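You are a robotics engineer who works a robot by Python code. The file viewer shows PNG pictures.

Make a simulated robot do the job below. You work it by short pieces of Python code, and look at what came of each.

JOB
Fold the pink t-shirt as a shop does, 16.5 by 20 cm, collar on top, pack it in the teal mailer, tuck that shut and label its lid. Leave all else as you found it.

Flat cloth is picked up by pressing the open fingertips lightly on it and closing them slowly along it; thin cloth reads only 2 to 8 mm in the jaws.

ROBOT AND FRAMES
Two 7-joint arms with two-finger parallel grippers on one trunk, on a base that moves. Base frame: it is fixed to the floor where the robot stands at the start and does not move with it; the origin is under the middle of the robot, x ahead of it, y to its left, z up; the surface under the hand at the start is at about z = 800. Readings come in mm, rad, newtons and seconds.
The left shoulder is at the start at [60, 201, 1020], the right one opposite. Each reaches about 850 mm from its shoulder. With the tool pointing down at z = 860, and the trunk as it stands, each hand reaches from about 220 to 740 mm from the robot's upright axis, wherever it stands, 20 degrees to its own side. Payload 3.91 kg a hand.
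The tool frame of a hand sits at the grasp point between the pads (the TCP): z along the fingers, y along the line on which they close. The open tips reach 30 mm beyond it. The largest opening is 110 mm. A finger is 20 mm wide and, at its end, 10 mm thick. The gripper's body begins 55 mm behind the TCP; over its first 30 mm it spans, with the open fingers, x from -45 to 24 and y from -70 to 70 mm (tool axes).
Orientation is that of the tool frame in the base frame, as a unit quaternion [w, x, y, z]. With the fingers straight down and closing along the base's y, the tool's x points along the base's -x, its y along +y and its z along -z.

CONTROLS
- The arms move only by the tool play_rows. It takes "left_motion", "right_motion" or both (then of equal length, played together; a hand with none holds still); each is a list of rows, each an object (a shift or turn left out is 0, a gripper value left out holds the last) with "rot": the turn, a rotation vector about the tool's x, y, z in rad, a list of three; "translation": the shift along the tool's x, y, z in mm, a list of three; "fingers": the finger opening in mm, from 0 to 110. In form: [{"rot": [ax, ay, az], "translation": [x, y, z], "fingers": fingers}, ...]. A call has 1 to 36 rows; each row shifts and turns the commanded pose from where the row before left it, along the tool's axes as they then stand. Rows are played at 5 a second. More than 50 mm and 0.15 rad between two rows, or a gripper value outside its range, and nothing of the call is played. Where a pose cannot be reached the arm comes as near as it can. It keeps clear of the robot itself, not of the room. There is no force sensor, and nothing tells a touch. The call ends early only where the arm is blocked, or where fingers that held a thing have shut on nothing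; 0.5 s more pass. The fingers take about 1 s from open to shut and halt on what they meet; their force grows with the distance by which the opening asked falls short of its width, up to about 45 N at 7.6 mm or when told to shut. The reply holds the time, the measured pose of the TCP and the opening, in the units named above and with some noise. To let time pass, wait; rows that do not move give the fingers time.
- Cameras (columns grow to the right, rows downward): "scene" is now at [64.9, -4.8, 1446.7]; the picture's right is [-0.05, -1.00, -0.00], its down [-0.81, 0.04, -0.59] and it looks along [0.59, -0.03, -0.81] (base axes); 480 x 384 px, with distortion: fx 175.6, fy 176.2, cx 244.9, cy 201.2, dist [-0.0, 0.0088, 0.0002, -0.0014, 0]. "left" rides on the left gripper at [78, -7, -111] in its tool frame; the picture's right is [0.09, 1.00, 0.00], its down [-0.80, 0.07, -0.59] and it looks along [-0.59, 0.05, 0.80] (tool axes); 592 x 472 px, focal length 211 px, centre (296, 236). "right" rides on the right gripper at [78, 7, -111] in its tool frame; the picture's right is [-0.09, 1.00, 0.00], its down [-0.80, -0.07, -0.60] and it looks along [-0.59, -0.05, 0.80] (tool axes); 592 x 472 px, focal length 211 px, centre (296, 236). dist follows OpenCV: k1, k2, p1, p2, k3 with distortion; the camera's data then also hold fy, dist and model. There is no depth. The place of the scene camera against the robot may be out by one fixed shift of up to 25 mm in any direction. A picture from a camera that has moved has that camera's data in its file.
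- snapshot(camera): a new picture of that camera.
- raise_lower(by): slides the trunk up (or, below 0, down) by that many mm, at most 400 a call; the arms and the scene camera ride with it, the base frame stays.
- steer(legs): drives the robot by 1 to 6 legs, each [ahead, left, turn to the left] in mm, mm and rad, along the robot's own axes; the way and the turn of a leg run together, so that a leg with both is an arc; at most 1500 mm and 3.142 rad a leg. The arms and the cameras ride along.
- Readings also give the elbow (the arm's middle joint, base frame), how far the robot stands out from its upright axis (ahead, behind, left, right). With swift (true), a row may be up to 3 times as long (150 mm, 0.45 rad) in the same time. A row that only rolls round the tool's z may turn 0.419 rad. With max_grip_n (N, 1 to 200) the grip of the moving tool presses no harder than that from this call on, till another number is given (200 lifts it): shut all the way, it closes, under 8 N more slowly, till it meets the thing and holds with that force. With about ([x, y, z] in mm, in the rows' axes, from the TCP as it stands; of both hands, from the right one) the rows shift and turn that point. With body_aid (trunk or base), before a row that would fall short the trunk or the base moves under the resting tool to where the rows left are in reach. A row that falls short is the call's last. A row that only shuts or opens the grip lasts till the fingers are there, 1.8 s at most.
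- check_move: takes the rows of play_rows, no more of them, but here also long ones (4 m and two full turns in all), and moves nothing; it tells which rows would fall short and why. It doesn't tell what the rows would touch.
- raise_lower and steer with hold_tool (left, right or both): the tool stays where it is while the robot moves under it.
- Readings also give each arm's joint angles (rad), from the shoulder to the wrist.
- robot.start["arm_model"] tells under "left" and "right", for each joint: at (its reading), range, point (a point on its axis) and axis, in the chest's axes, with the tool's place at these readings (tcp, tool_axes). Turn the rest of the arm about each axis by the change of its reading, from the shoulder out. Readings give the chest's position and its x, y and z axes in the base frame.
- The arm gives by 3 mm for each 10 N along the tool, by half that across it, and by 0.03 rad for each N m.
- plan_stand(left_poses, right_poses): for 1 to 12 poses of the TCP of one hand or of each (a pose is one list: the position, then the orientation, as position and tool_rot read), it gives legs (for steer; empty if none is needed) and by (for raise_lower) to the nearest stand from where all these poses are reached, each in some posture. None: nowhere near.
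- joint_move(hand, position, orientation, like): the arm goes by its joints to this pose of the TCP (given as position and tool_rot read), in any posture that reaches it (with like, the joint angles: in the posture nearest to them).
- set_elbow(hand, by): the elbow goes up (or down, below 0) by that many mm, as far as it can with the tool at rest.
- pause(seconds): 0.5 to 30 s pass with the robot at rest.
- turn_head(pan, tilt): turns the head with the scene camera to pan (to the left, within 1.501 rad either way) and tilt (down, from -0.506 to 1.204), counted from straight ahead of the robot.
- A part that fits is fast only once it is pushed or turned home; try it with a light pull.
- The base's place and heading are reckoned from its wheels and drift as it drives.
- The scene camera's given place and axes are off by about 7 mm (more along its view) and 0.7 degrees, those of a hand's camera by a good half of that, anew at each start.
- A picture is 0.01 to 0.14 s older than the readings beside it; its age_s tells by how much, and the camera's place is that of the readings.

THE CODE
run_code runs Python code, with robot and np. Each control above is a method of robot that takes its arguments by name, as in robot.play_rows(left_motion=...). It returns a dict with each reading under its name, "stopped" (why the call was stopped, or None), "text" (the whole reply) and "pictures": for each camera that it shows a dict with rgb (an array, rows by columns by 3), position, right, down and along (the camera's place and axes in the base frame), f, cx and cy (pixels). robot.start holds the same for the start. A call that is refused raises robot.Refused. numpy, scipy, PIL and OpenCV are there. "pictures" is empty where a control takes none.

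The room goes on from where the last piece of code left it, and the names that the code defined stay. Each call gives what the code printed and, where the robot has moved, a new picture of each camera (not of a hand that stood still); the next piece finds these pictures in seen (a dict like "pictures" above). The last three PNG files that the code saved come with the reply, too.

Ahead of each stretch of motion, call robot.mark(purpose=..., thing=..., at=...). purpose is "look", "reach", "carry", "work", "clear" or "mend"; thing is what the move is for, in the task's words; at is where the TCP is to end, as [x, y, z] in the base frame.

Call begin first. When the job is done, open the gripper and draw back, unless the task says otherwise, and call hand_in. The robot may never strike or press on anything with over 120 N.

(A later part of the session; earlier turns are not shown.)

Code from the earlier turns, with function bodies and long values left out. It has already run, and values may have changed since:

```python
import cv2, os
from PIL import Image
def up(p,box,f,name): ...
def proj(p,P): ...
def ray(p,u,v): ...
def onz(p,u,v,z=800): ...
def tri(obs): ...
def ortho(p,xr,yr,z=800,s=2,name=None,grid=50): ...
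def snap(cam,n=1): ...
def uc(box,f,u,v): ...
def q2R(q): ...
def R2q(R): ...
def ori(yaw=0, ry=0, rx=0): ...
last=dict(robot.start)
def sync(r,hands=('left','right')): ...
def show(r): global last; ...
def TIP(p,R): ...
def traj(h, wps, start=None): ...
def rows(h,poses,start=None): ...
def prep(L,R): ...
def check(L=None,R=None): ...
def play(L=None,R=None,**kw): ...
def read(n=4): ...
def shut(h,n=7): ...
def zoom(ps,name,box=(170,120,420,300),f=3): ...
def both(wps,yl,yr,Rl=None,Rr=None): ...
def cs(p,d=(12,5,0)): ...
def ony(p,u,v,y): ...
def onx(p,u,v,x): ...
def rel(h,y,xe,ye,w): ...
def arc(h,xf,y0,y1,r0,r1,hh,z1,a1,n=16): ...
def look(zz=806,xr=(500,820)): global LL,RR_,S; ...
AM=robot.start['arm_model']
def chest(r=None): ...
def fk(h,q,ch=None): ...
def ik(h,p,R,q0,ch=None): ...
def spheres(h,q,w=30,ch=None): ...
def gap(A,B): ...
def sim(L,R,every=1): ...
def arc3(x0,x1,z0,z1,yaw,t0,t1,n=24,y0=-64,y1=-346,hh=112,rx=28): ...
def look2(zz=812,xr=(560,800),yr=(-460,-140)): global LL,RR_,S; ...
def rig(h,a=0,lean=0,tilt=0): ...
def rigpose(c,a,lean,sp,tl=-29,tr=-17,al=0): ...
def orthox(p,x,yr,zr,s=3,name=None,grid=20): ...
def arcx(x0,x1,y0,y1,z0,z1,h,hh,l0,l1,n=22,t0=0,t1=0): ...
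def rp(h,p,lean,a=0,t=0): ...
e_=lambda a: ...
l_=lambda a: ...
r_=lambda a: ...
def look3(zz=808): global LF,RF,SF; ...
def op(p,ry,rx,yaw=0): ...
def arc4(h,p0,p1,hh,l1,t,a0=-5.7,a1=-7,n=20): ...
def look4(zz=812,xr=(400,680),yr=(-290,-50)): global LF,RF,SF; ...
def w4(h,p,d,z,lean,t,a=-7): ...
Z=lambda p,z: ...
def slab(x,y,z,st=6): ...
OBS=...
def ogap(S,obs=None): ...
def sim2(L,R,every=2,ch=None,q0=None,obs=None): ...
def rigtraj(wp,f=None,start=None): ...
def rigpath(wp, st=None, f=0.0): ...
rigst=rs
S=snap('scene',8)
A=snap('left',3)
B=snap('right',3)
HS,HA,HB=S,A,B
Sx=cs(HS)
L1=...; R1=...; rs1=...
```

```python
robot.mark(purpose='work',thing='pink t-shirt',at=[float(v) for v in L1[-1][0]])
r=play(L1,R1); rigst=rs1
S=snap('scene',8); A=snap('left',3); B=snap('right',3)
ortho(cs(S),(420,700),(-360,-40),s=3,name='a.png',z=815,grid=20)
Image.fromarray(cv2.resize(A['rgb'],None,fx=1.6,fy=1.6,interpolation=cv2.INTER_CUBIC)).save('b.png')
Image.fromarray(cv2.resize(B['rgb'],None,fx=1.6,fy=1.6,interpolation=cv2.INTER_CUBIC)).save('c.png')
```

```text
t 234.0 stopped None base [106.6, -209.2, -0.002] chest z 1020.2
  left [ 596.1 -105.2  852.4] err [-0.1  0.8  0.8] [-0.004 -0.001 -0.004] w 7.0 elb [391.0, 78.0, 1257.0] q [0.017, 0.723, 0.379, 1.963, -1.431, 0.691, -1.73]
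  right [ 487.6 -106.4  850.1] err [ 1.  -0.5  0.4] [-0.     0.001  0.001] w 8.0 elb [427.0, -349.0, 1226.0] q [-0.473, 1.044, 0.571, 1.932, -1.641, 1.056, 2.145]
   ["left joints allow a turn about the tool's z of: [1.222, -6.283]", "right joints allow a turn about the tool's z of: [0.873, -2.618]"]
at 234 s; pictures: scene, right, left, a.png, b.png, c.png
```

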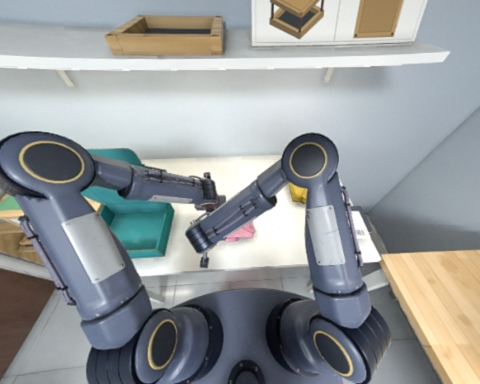

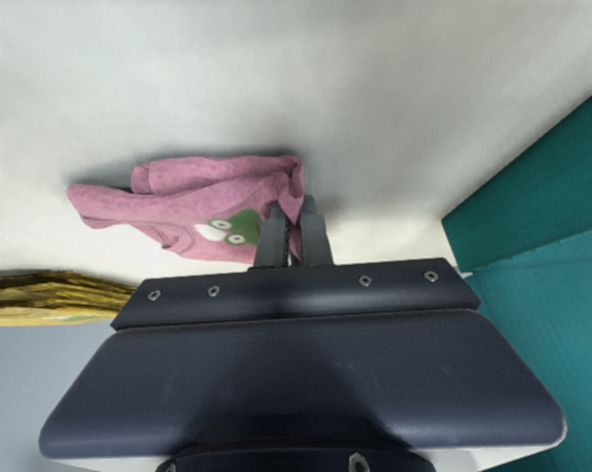

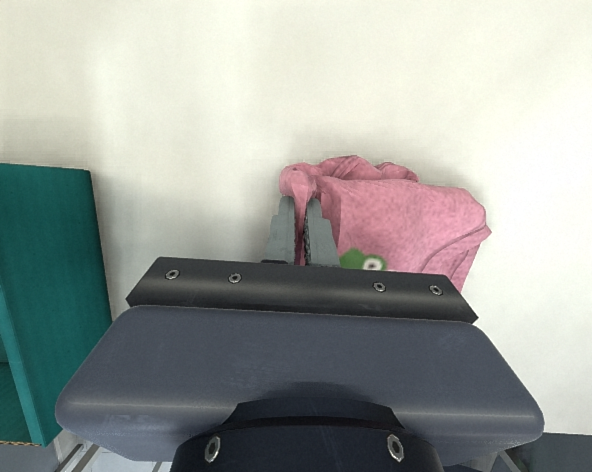

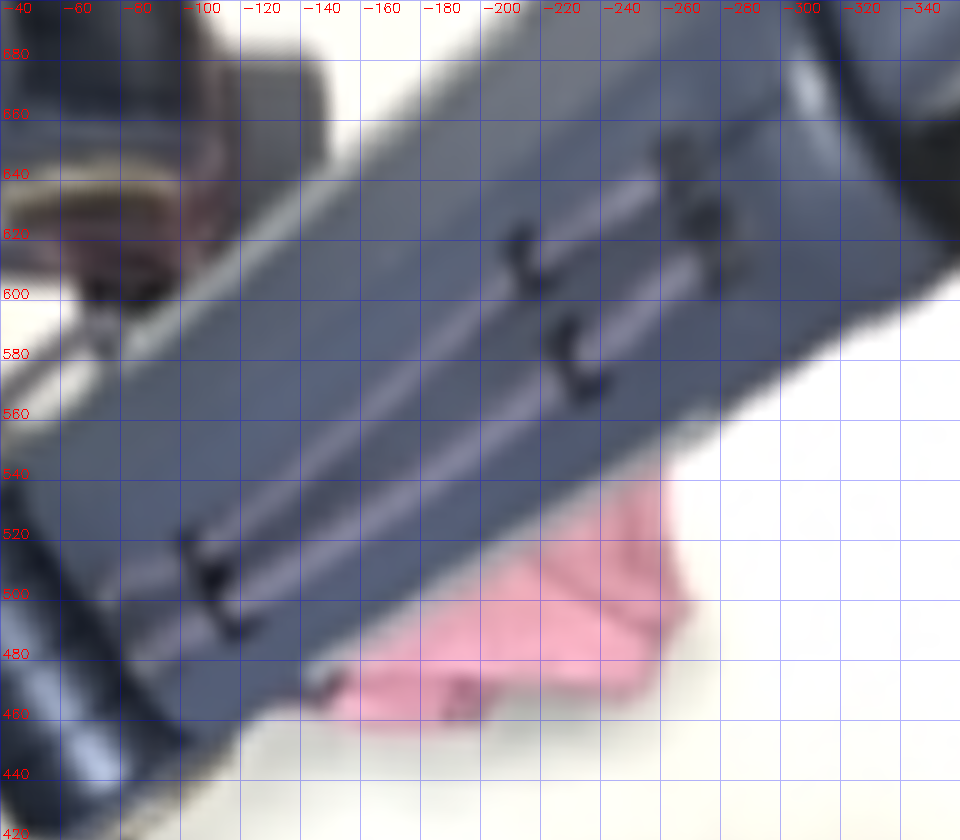

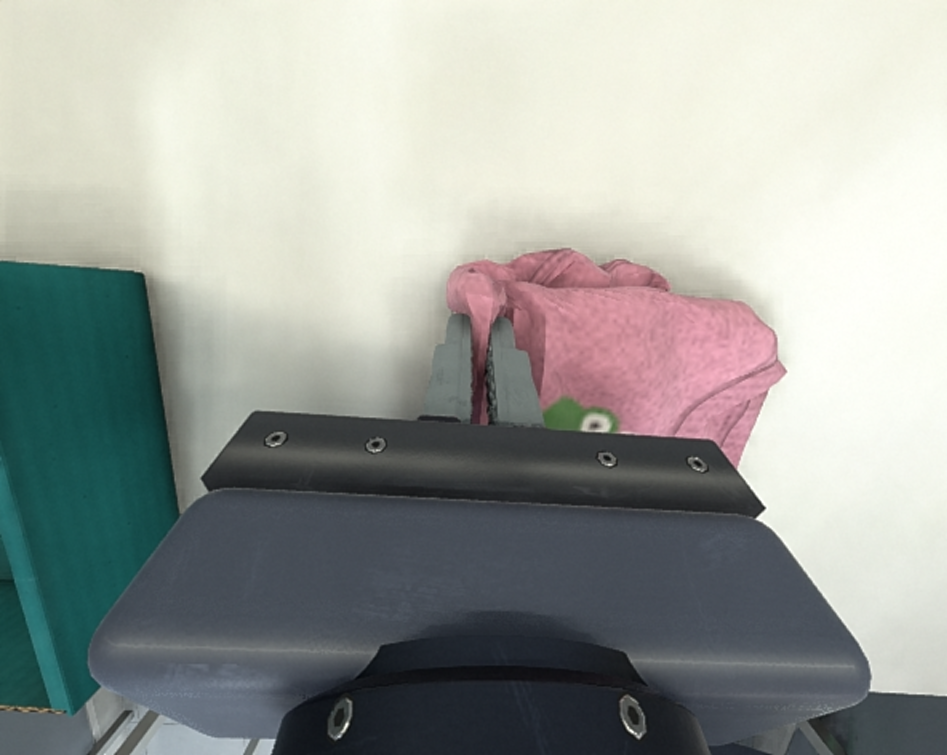

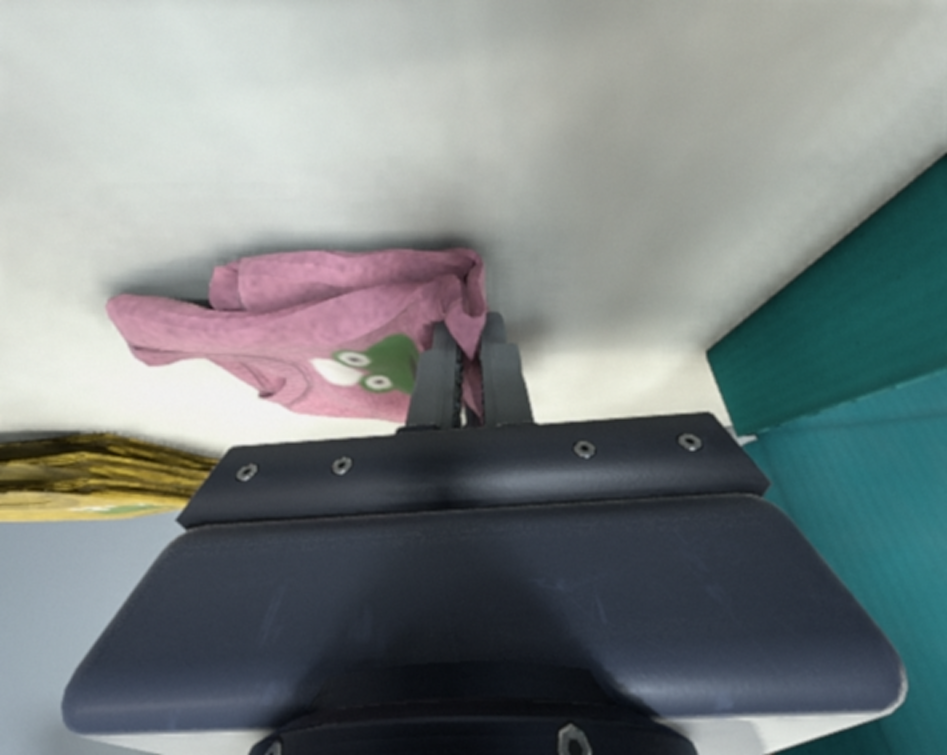

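```python
A=snap('left',4); B=snap('right',4)
TA,TB,TS=A,B,S
a=ortho(A,(440,680),(-310,-60),s=3,z=815,grid=20);b=ortho(B,(440,680),(-310,-60),s=3,z=812,grid=20)
Image.fromarray(np.hstack([a,b])).save('a.png')
Image.fromarray(cv2.resize(A['rgb'][140:290,260:510],None,fx=5,fy=5,interpolation=cv2.INTER_CUBIC)).save('b.png')
Image.fromarray(cv2.resize(B['rgb'][140:290,55:325],None,fx=5,fy=5,interpolation=cv2.INTER_CUBIC)).save('c.png')
print(A['position'],B['position'])
```

```text
[ 625.5 -102.3  986.1] [ 362.1 -101.   906.6]
at 234 s; pictures: a.png, b.png, c.png
```

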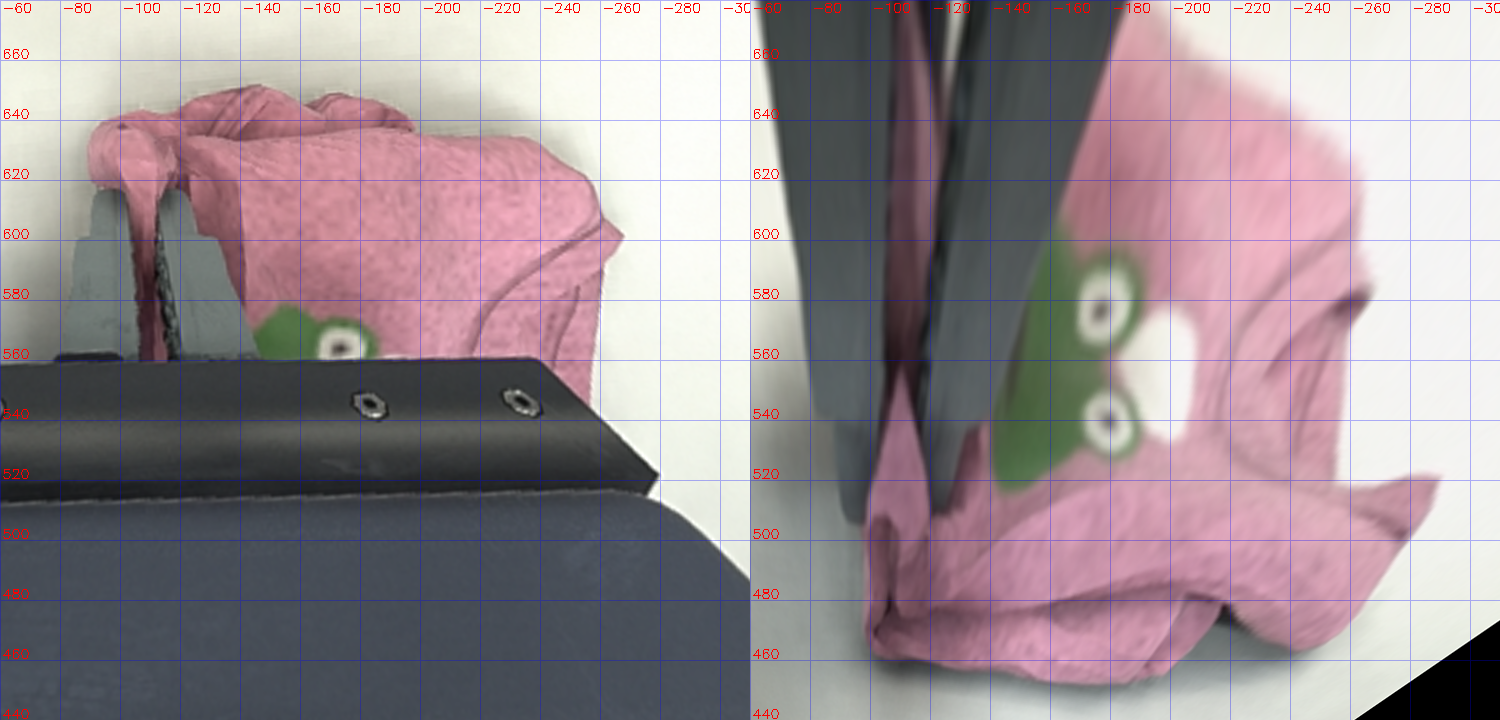

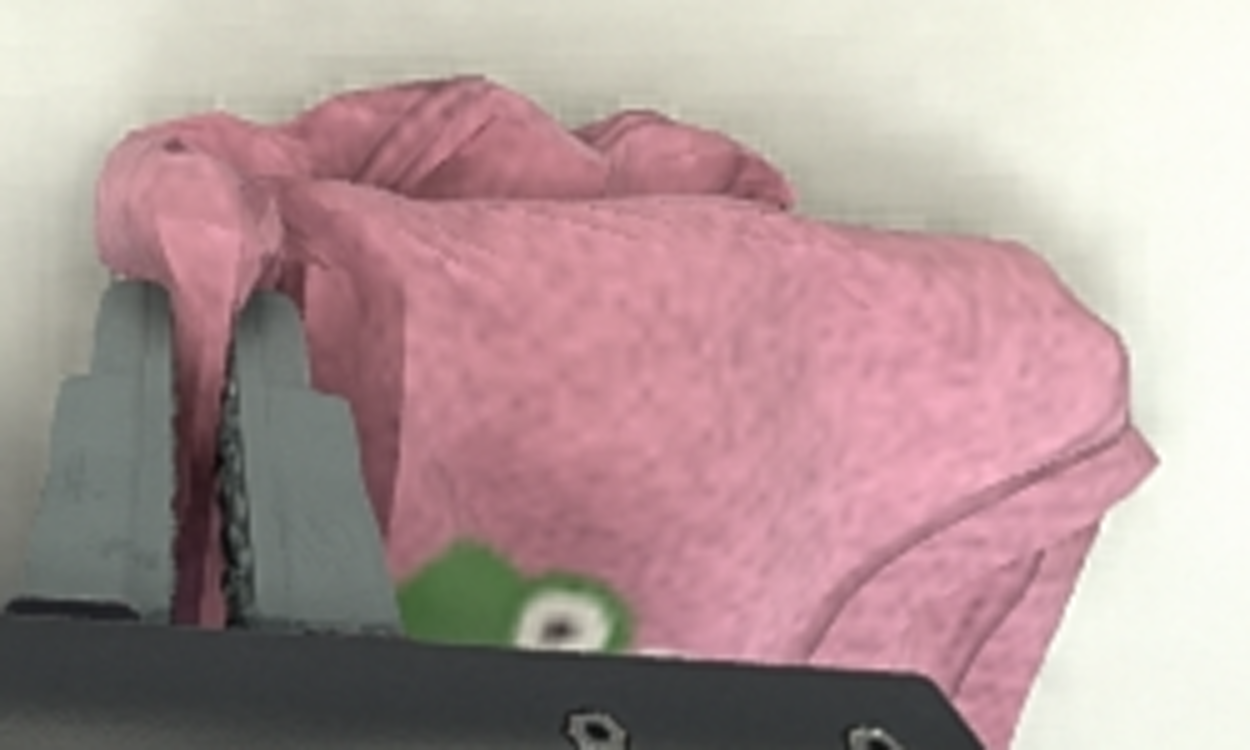

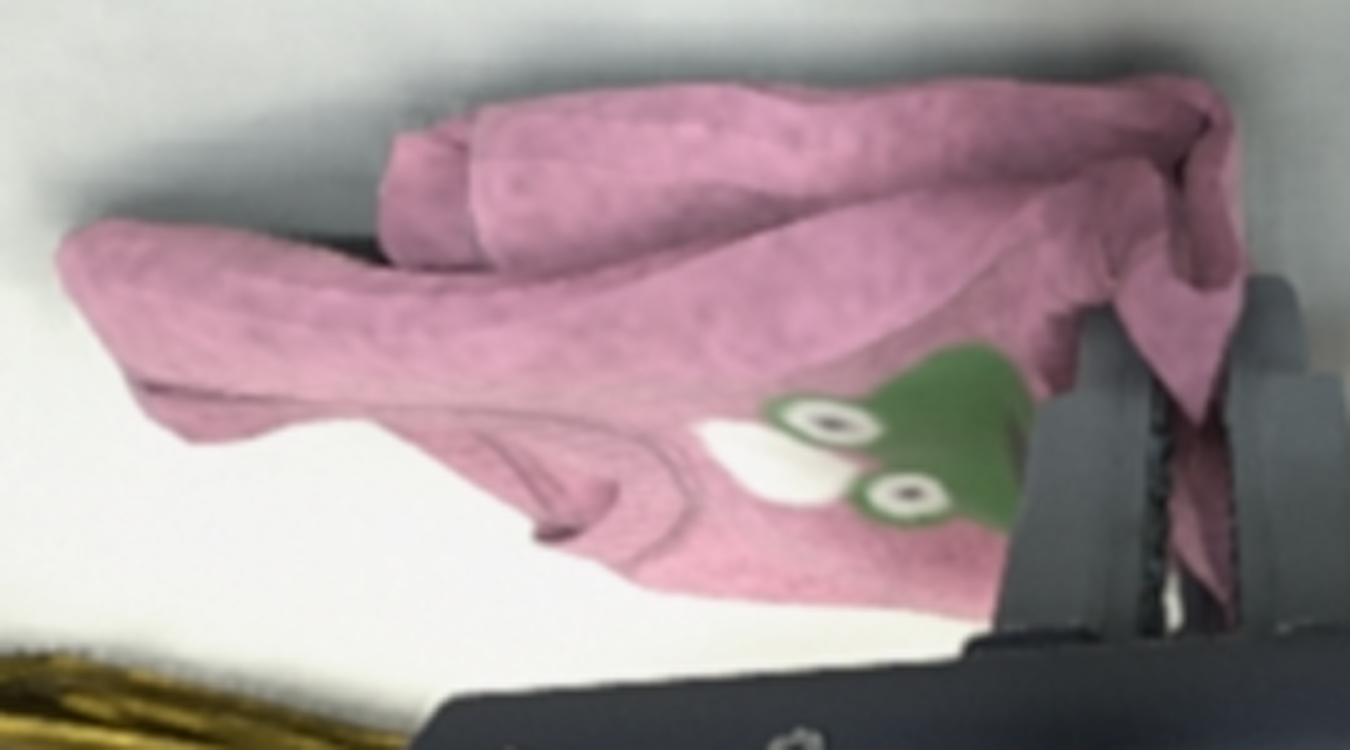

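```python
L2,R2,rs2=rigpath([(3,[557,-125,875],-90,2),(4,[570,-195,950],-90,2,103,26,35),(4,[585,-280,1004],-90,0,100,29,40)])
print(check(L2,R2)['text']); q=sim2(L2,R2)
# mailer corners from the current hand pictures
print('far right bottom',onz(TA,90.5,171,800) , onz(TB,442,220,800))
Image.fromarray(cv2.resize(TA['rgb'][150:472,0:160],None,fx=3,fy=3,interpolation=cv2.INTER_CUBIC)).save('a.png')
ortho(cs(TS),(300,800),(0,560),s=2,name='b.png',z=867,grid=50)
ortho(cs(TS),(-300,800),(-200,900),s=.9,name='c.png',z=0,grid=100)
```

```text
left 11 rows; max step 27.7 0.018
right 11 rows; max step 27.7 0.027
every row is in reach
every row is in reach
0 (22, 'wrist', 'body') L (83, 'body', 'rwing') R (131, 'body', 'rwall') err 0.0 0.0 q4-7 [ 1.9 -1.4  0.7 -1.8] [ 1.9 -1.6  1.1  2.1]
2 (22, 'wrist', 'body') L (97, 'body', 'rwing') R (161, 'body', 'rwall') err 0.0 0.0 q4-7 [ 1.9 -1.3  0.8 -1.9] [ 2.  -1.5  1.1  2. ]
4 (21, 'wrist', 'body') L (124, 'body', 'rwing') R (179, 'body', 'rwing') err 0.0 0.0 q4-7 [ 1.8 -1.2  0.9 -1.9] [ 2.  -1.5  1.1  1.9]
6 (19, 'wrist', 'body') L (161, 'body', 'rwing') R (206, 'body', 'rwing') err 0.0 0.0 q4-7 [ 1.7 -1.1  1.  -1.9] [ 2.1 -1.4  1.   1.8]
8 (18, 'wrist', 'body') L (202, 'body', 'rwing') R (238, 'body', 'rwing') err 0.0 0.0 q4-7 [ 1.6 -1.1  1.1 -1.9] [ 2.1 -1.3  1.   1.7]
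10 (18, 'wrist', 'body') L (229, 'fore', 'lid') R (275, 'body', 'rwing') err 0.0 0.0 q4-7 [ 1.5 -1.1  1.2 -1.9] [ 2.2 -1.3  0.9  1.5]
far right bottom [623.00250825  70.11651894 800.        ] [614.57428367  73.74933235 800.        ]
at 234 s; pictures: scene, a.png, b.png, c.png
```

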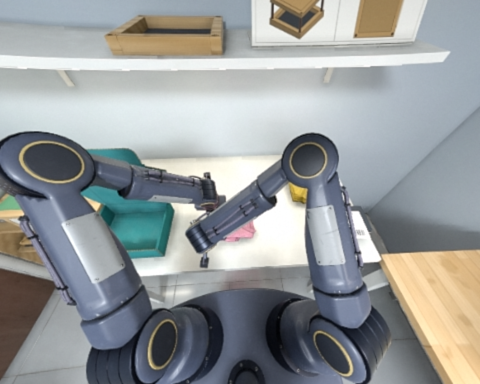

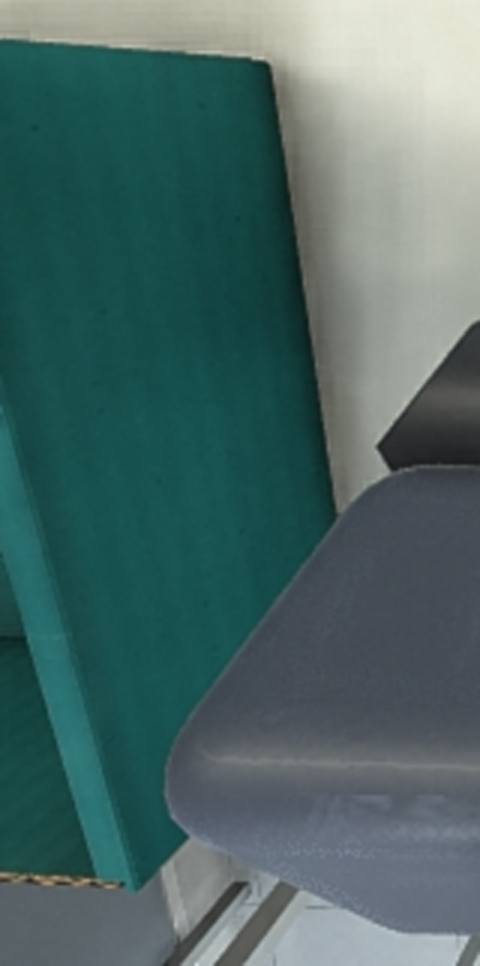

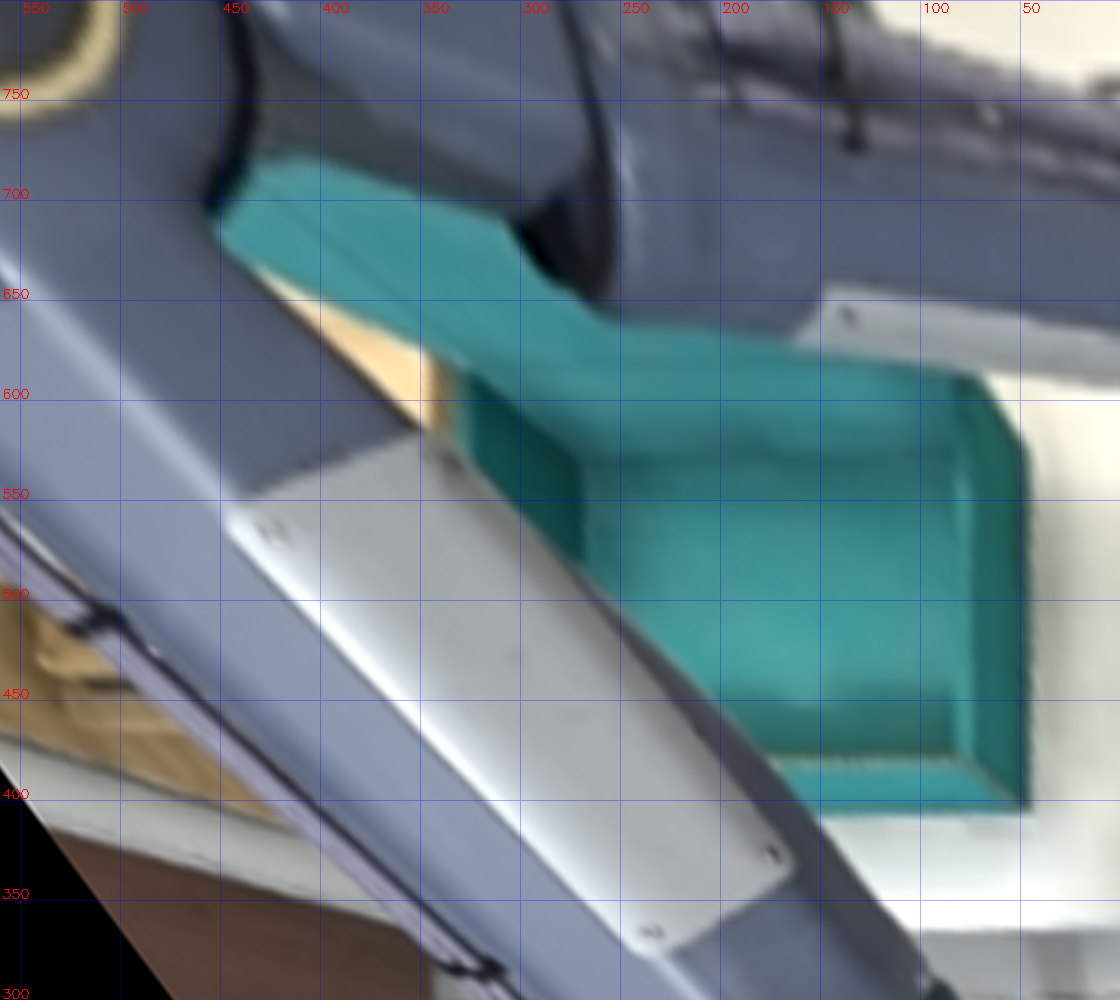

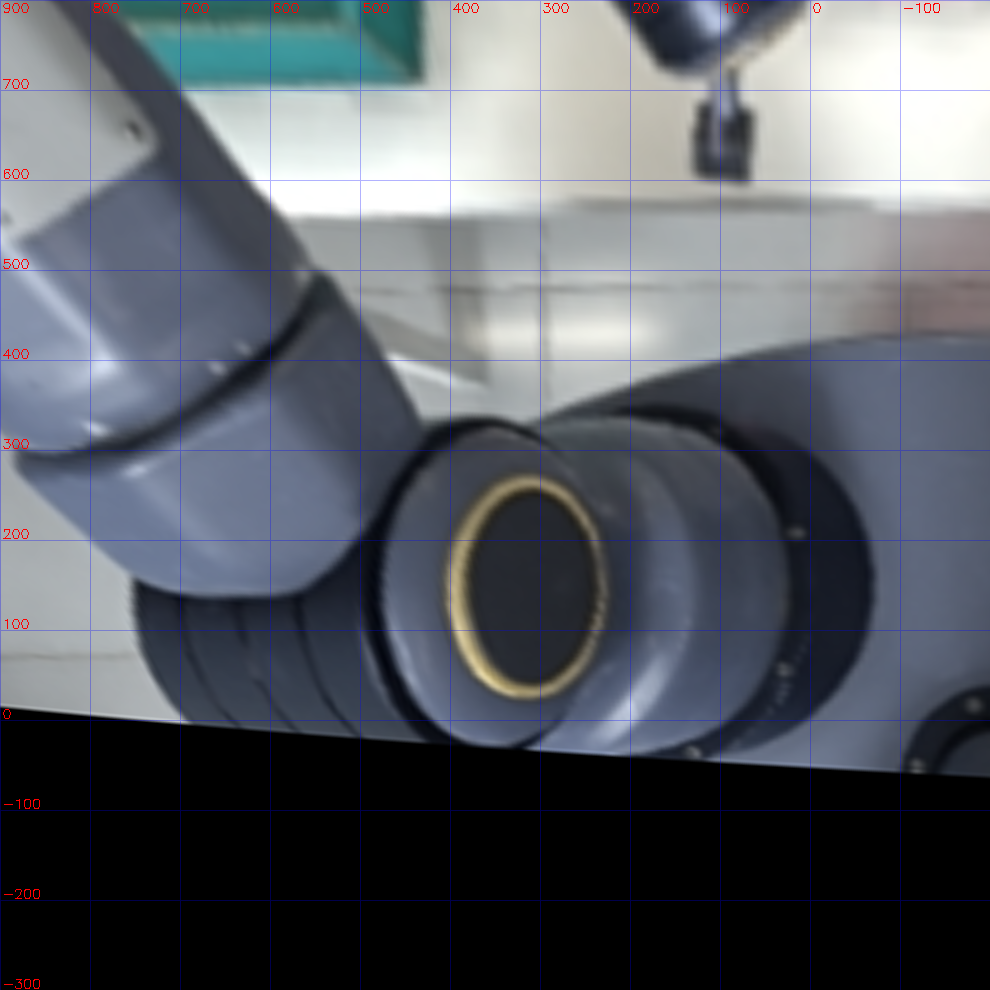

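```python
c0,C0=chest()
for dx,dy in [(-57,330),(-70,330)]:
    ch=(c0+[dx,dy,0],C0)
    st=list(rs2); st[0]+=dx; st[1]+=dy
    L3,R3,rs3=rigpath([(3,[534,120,978],-90,0),(3,[536,185,938],-90,0),(3,[537,237,898],-90,0),(3,[537,266,852],-90,0),(2,[537,274,829],-90,0)],st)
    print(st); sim2(L3,R3,ch=ch,q0=q)
print(tri([(TA,90.5,171),(TB,442,220)]))
```

```text
[np.float64(528.0), np.float64(50.0), np.float64(1004.0), np.float64(-90.0), np.float64(0.0), np.float64(100.0), np.float64(29.0), np.float64(40.0)]
0 (18, 'wrist', 'body') L (34, 'finger', 'lid') R (127, 'finger', 'rwall') err 0.0 0.0 q4-7 [ 1.5 -1.1  1.1 -1.9] [ 2.1 -1.4  1.   1.6]
2 (18, 'wrist', 'body') L (20, 'cam', 'lid') R (111, 'finger', 'rwall') err 0.0 0.0 q4-7 [ 1.6 -1.1  1.  -1.9] [ 2.1 -1.4  1.1  1.8]
4 (18, 'wrist', 'body') L (11, 'cam', 'lid') R (99, 'finger', 'front') err 0.0 0.0 q4-7 [ 1.8 -1.2  0.9 -1.9] [ 2.  -1.5  1.1  1.9]
6 (18, 'wrist', 'body') L (10, 'cam', 'lid') R (78, 'finger', 'front') err 0.0 0.0 q4-7 [ 1.8 -1.2  0.8 -1.9] [ 1.9 -1.6  1.2  2. ]
8 (18, 'wrist', 'body') L (10, 'cam', 'lid') R (61, 'finger', 'front') err 0.0 0.0 q4-7 [ 1.9 -1.3  0.7 -1.9] [ 1.8 -1.6  1.2  2. ]
10 (18, 'wrist', 'body') L (10, 'cam', 'lid') R (41, 'finger', 'front') err 0.0 0.0 q4-7 [ 1.9 -1.4  0.6 -1.8] [ 1.8 -1.7  1.2  2.1]
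12 (18, 'wrist', 'body') L (10, 'cam', 'lid') R (24, 'finger', 'front') err 0.0 0.0 q4-7 [ 1.9 -1.5  0.6 -1.8] [ 1.7 -1.7  1.2  2.1]
13 (18, 'wrist', 'body') L (10, 'cam', 'lid') R (16, 'finger', 'front') err 0.0 0.0 q4-7 [ 1.9 -1.6  0.5 -1.7] [ 1.7 -1.7  1.2  2.1]
[np.float64(515.0), np.float64(50.0), np.float64(1004.0), np.float64(-90.0), np.float64(0.0), np.float64(100.0), np.float64(29.0), np.float64(40.0)]
0 (18, 'wrist', 'body') L (40, 'cam', 'lid') R (127, 'finger', 'rwall') err 0.0 0.0 q4-7 [ 1.5 -1.1  1.1 -1.9] [ 2.1 -1.4  1.   1.6]
2 (18, 'wrist', 'body') L (20, 'cam', 'lid') R (111, 'finger', 'rwall') err 0.0 0.0 q4-7 [ 1.6 -1.1  1.  -1.9] [ 2.  -1.5  1.1  1.7]
4 (18, 'wrist', 'body') L (11, 'cam', 'lid') R (99, 'finger', 'front') err 0.0 0.0 q4-7 [ 1.7 -1.2  0.9 -1.9] [ 2.  -1.5  1.1  1.8]
6 (18, 'wrist', 'body') L (10, 'cam', 'lid') R (78, 'finger', 'front') err 0.0 0.0 q4-7 [ 1.8 -1.2  0.8 -2. ] [ 1.9 -1.6  1.2  1.9]
8 (18, 'wrist', 'body') L (10, 'cam', 'lid') R (61, 'finger', 'front') err 0.0 0.0 q4-7 [ 1.8 -1.3  0.7 -1.9] [ 1.8 -1.6  1.2  2. ]
10 (18, 'wrist', 'body') L (10, 'cam', 'lid') R (41, 'finger', 'front') err 0.0 0.0 q4-7 [ 1.9 -1.4  0.6 -1.9] [ 1.7 -1.7  1.2  2. ]
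12 (18, 'wrist', 'body') L (10, 'cam', 'lid') R (24, 'finger', 'front') err 0.0 0.0 q4-7 [ 1.9 -1.5  0.6 -1.8] [ 1.7 -1.7  1.2  2.1]
13 (18, 'wrist', 'body') L (10, 'cam', 'lid') R (16, 'finger', 'front') err 0.0 0.0 q4-7 [ 1.9 -1.6  0.6 -1.8] [ 1.7 -1.7  1.2  2.1]
(array([622.45021025,  77.3006978 , 795.40899035]), [array([-3.4,  0.3]), array([-1.8, -0.7])])
at 234 s; pictures: none, as the robot has not moved
```

```python
L2,R2,rs2=rigpath([(3,[557,-125,875],-90,2),(4,[570,-200,950],-90,2,103,26,35),(5,[585,-305,1006],-90,0,100,29,40)])
print(check(L2,R2)['text'])
robot.mark(purpose='carry',thing='pink t-shirt',at=[523.,15.,1032.])
r=play(L2,R2); rigst=rs2
b0=np.array(r['robot x, y, heading']); pl=np.array(r['left_position']); pr=np.array(r['right_position'])
if not r['stopped']:
    r=robot.steer(legs=[[-57,320,0]])
    sync(r); show(r)
    print('shift',np.array(r['left_position'])-pl,np.array(r['right_position'])-pr, np.array(r['robot x, y, heading'])-b0)
S=snap('scene',8); A=snap('left',4); B=snap('right',4)
Image.fromarray(cv2.resize(S['rgb'],None,fx=2.5,fy=2.5,interpolation=cv2.INTER_CUBIC)).save('a.png')
Image.fromarray(cv2.resize(A['rgb'],None,fx=2,fy=2,interpolation=cv2.INTER_CUBIC)).save('b.png')
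Image.fromarray(cv2.resize(B['rgb'],None,fx=2,fy=2,interpolation=cv2.INTER_CUBIC)).save('c.png')
```

```text
left 12 rows; max step 29.0 0.017
right 12 rows; max step 28.9 0.023
every row is in reach
every row is in reach
t 237.8 stopped None base [106.6, -209.2, -0.002] chest z 1019.9
  left [ 620.8 -304.7 1033.2] err [0.3 0.3 1. ] [-0.002 -0.001 -0.001] w 6.8 elb [390.0, -26.0, 1274.1] q [-0.421, 0.808, 0.571, 1.407, -1.122, 1.189, -1.862]
  right [ 516.3 -305.7 1029.8] err [ 0.6 -0.7  0.8] [0.005 0.002 0.007] w 8.0 elb [227.0, -533.0, 1331.0] q [0.066, 0.18, 0.775, 2.203, -1.241, 0.84, 1.459]
   ["left joints allow a turn about the tool's z of: [1.222, -5.585]", "right joints allow a turn about the tool's z of: [1.571, -2.618]"]
t 240.3 stopped None base [47.8, 98.1, 0.002] chest z 1019.9
  left [ 563.5    9.8 1032.8] err [0. 0. 0.] [0. 0. 0.] w 6.8 elb [331.0, 288.0, 1274.0] q [-0.419, 0.808, 0.571, 1.405, -1.122, 1.189, -1.864]
  right [ 458.9    9.2 1029.3] err [0. 0. 0.] [0. 0. 0.] w 8.0 elb [171.0, -219.0, 1331.0] q [0.065, 0.182, 0.775, 2.201, -1.241, 0.838, 1.459]
shift [-57.3 314.5  -0.4] [-57.4 314.9  -0.5] [-5.880e+01  3.073e+02  4.000e-03]
at 243 s; pictures: scene, right, left, a.png, b.png, c.png
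```

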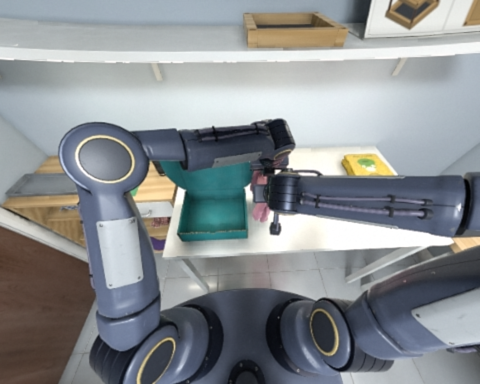

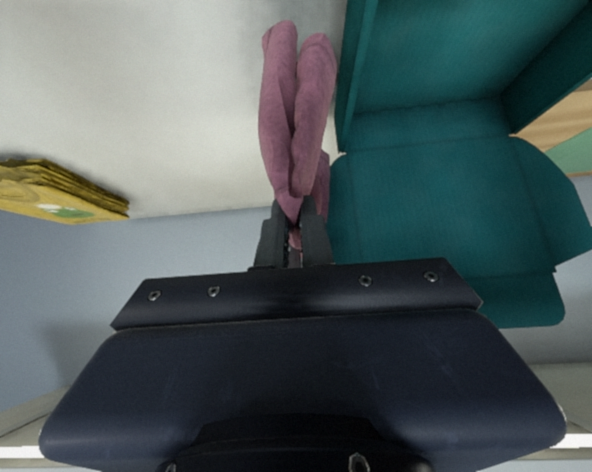

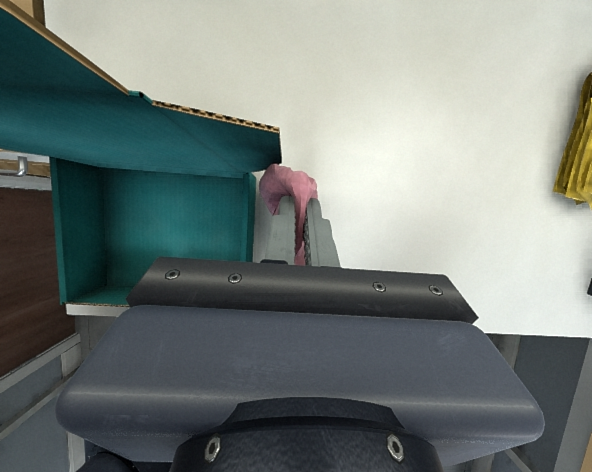

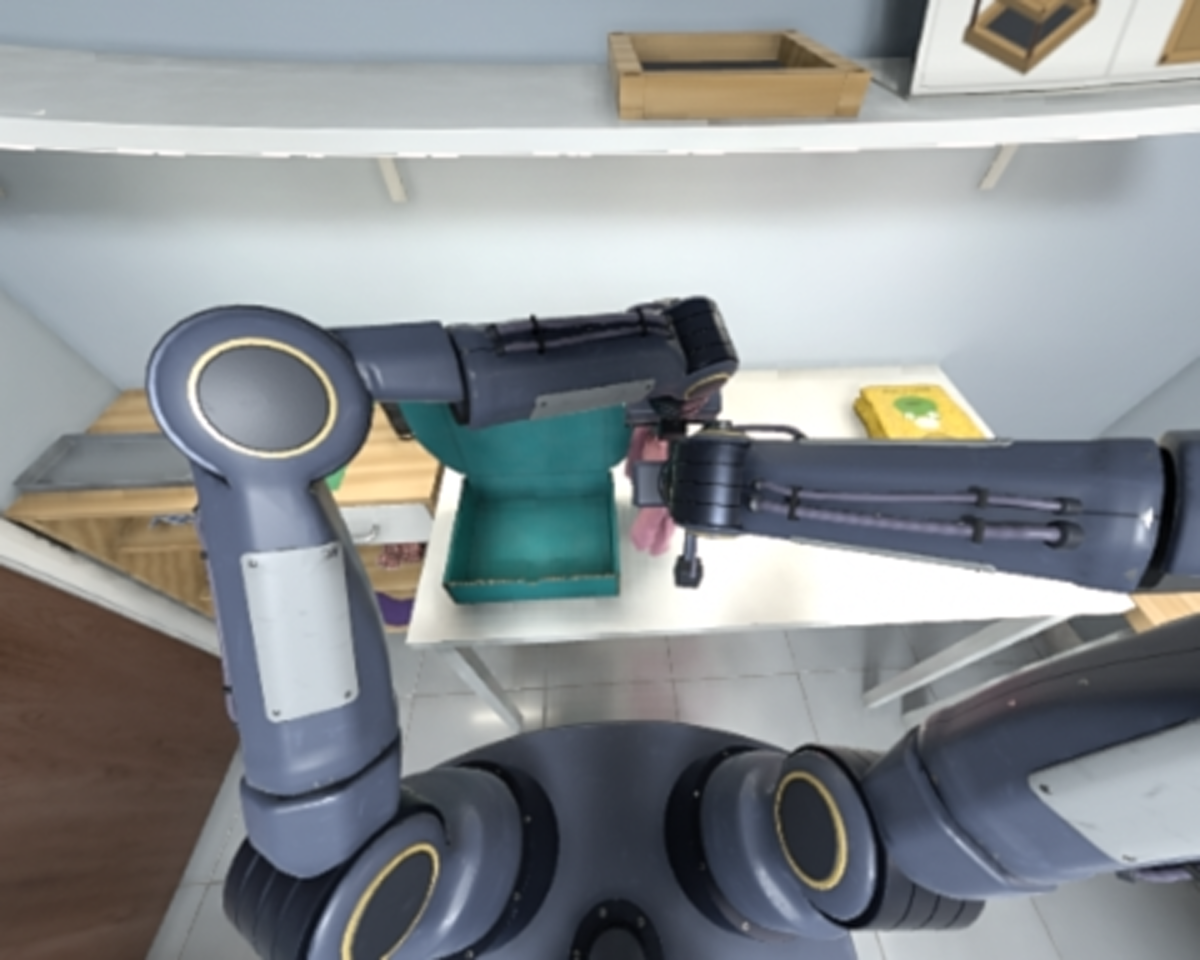

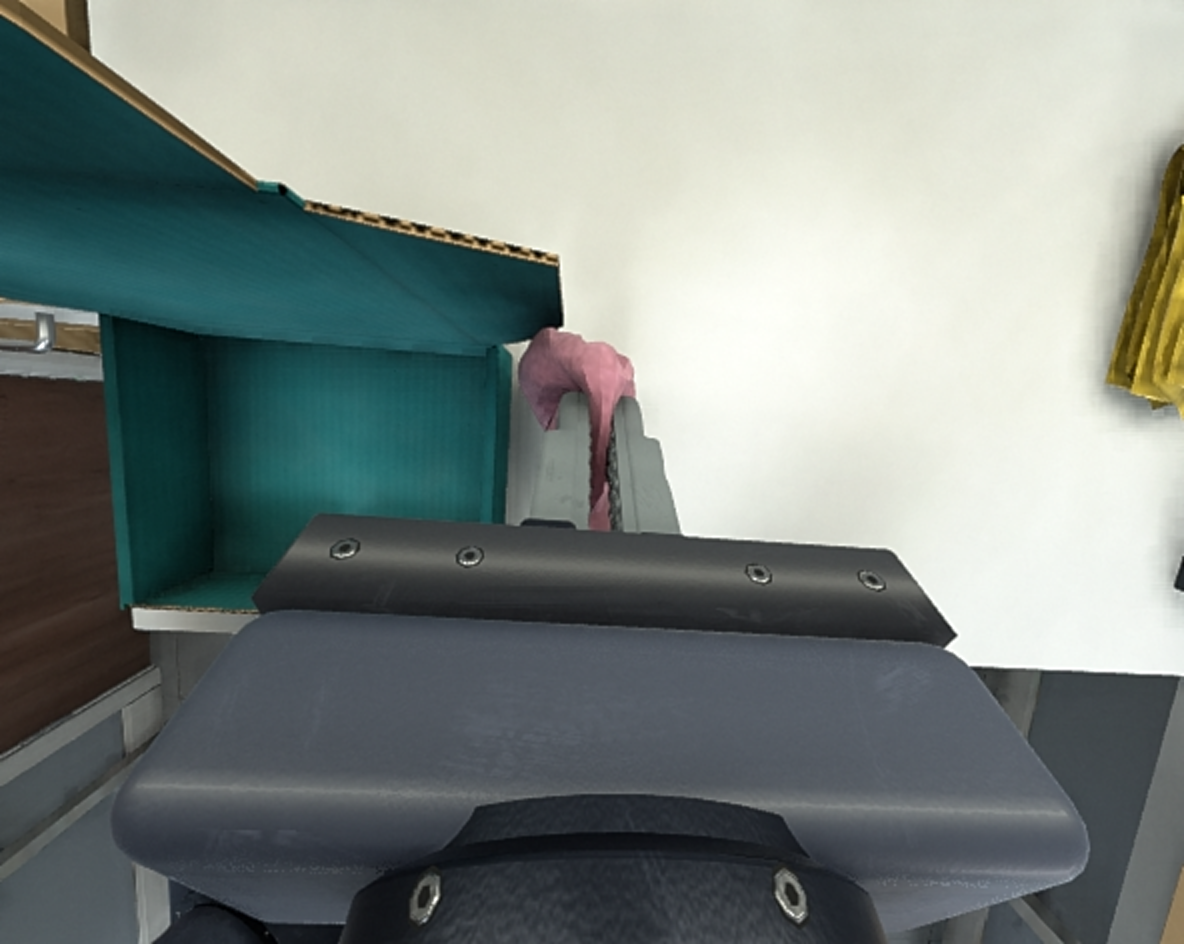

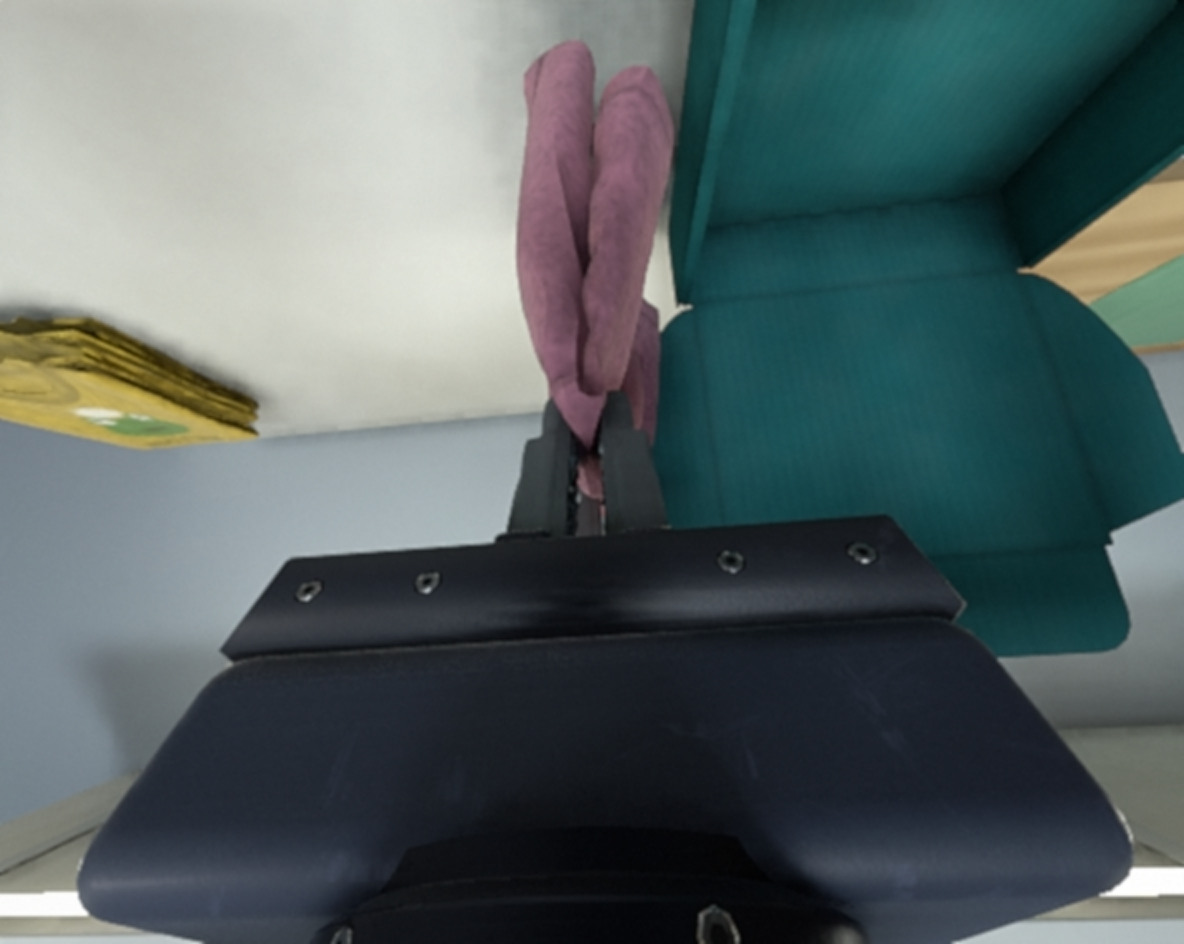

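```python
MA,MB,MS=A,B,S
def gz(p,box,f,name,step=10):
    x0,y0,x1,y1=box
    im=cv2.resize(p['rgb'][y0:y1,x0:x1],None,fx=f,fy=f,interpolation=cv2.INTER_CUBIC).astype(float)
    im=(255*(np.clip(im,0,255)/255)**0.7).astype(np.uint8).copy()
    ov=im.copy()
    for u in range(-(-x0//step)*step,x1,step):
        c=int((u-x0+.5)*f); cv2.line(ov,(c,0),(c,im.shape[0]),(255,255,0),1)
    for v in range(-(-y0//step)*step,y1,step):
        c=int((v-y0+.5)*f); cv2.line(ov,(0,c),(im.shape[1],c),(255,255,0),1)
    im=cv2.addWeighted(im,.8,ov,.2,0)
    for u in range(-(-x0//step)*step,x1,step): cv2.putText(im,str(u),(int((u-x0+.5)*f)+2,12),0,.4,(255,0,0),1)
    for v in range(-(-y0//step)*step,y1,step): cv2.putText(im,str(v),(2,int((v-y0+.5)*f)-2),0,.4,(255,0,0),1)
    Image.fromarray(im).save(name)
gz(MA,(0,60,330,330),4,'a.png',20); gz(MB,(310,0,592,340),4,'b.png',20); gz(MS,(150,150,290,260),8,'c.png',10)
print('door foot',onz(cs(MS),59,383,0),onz(cs(MS),96,300,0))
```

```text
door foot [ -50.64140689 1165.08918436    0.        ] [ 350.96526127 1157.94398869    0.        ]
at 243 s; pictures: a.png, b.png, c.png
```

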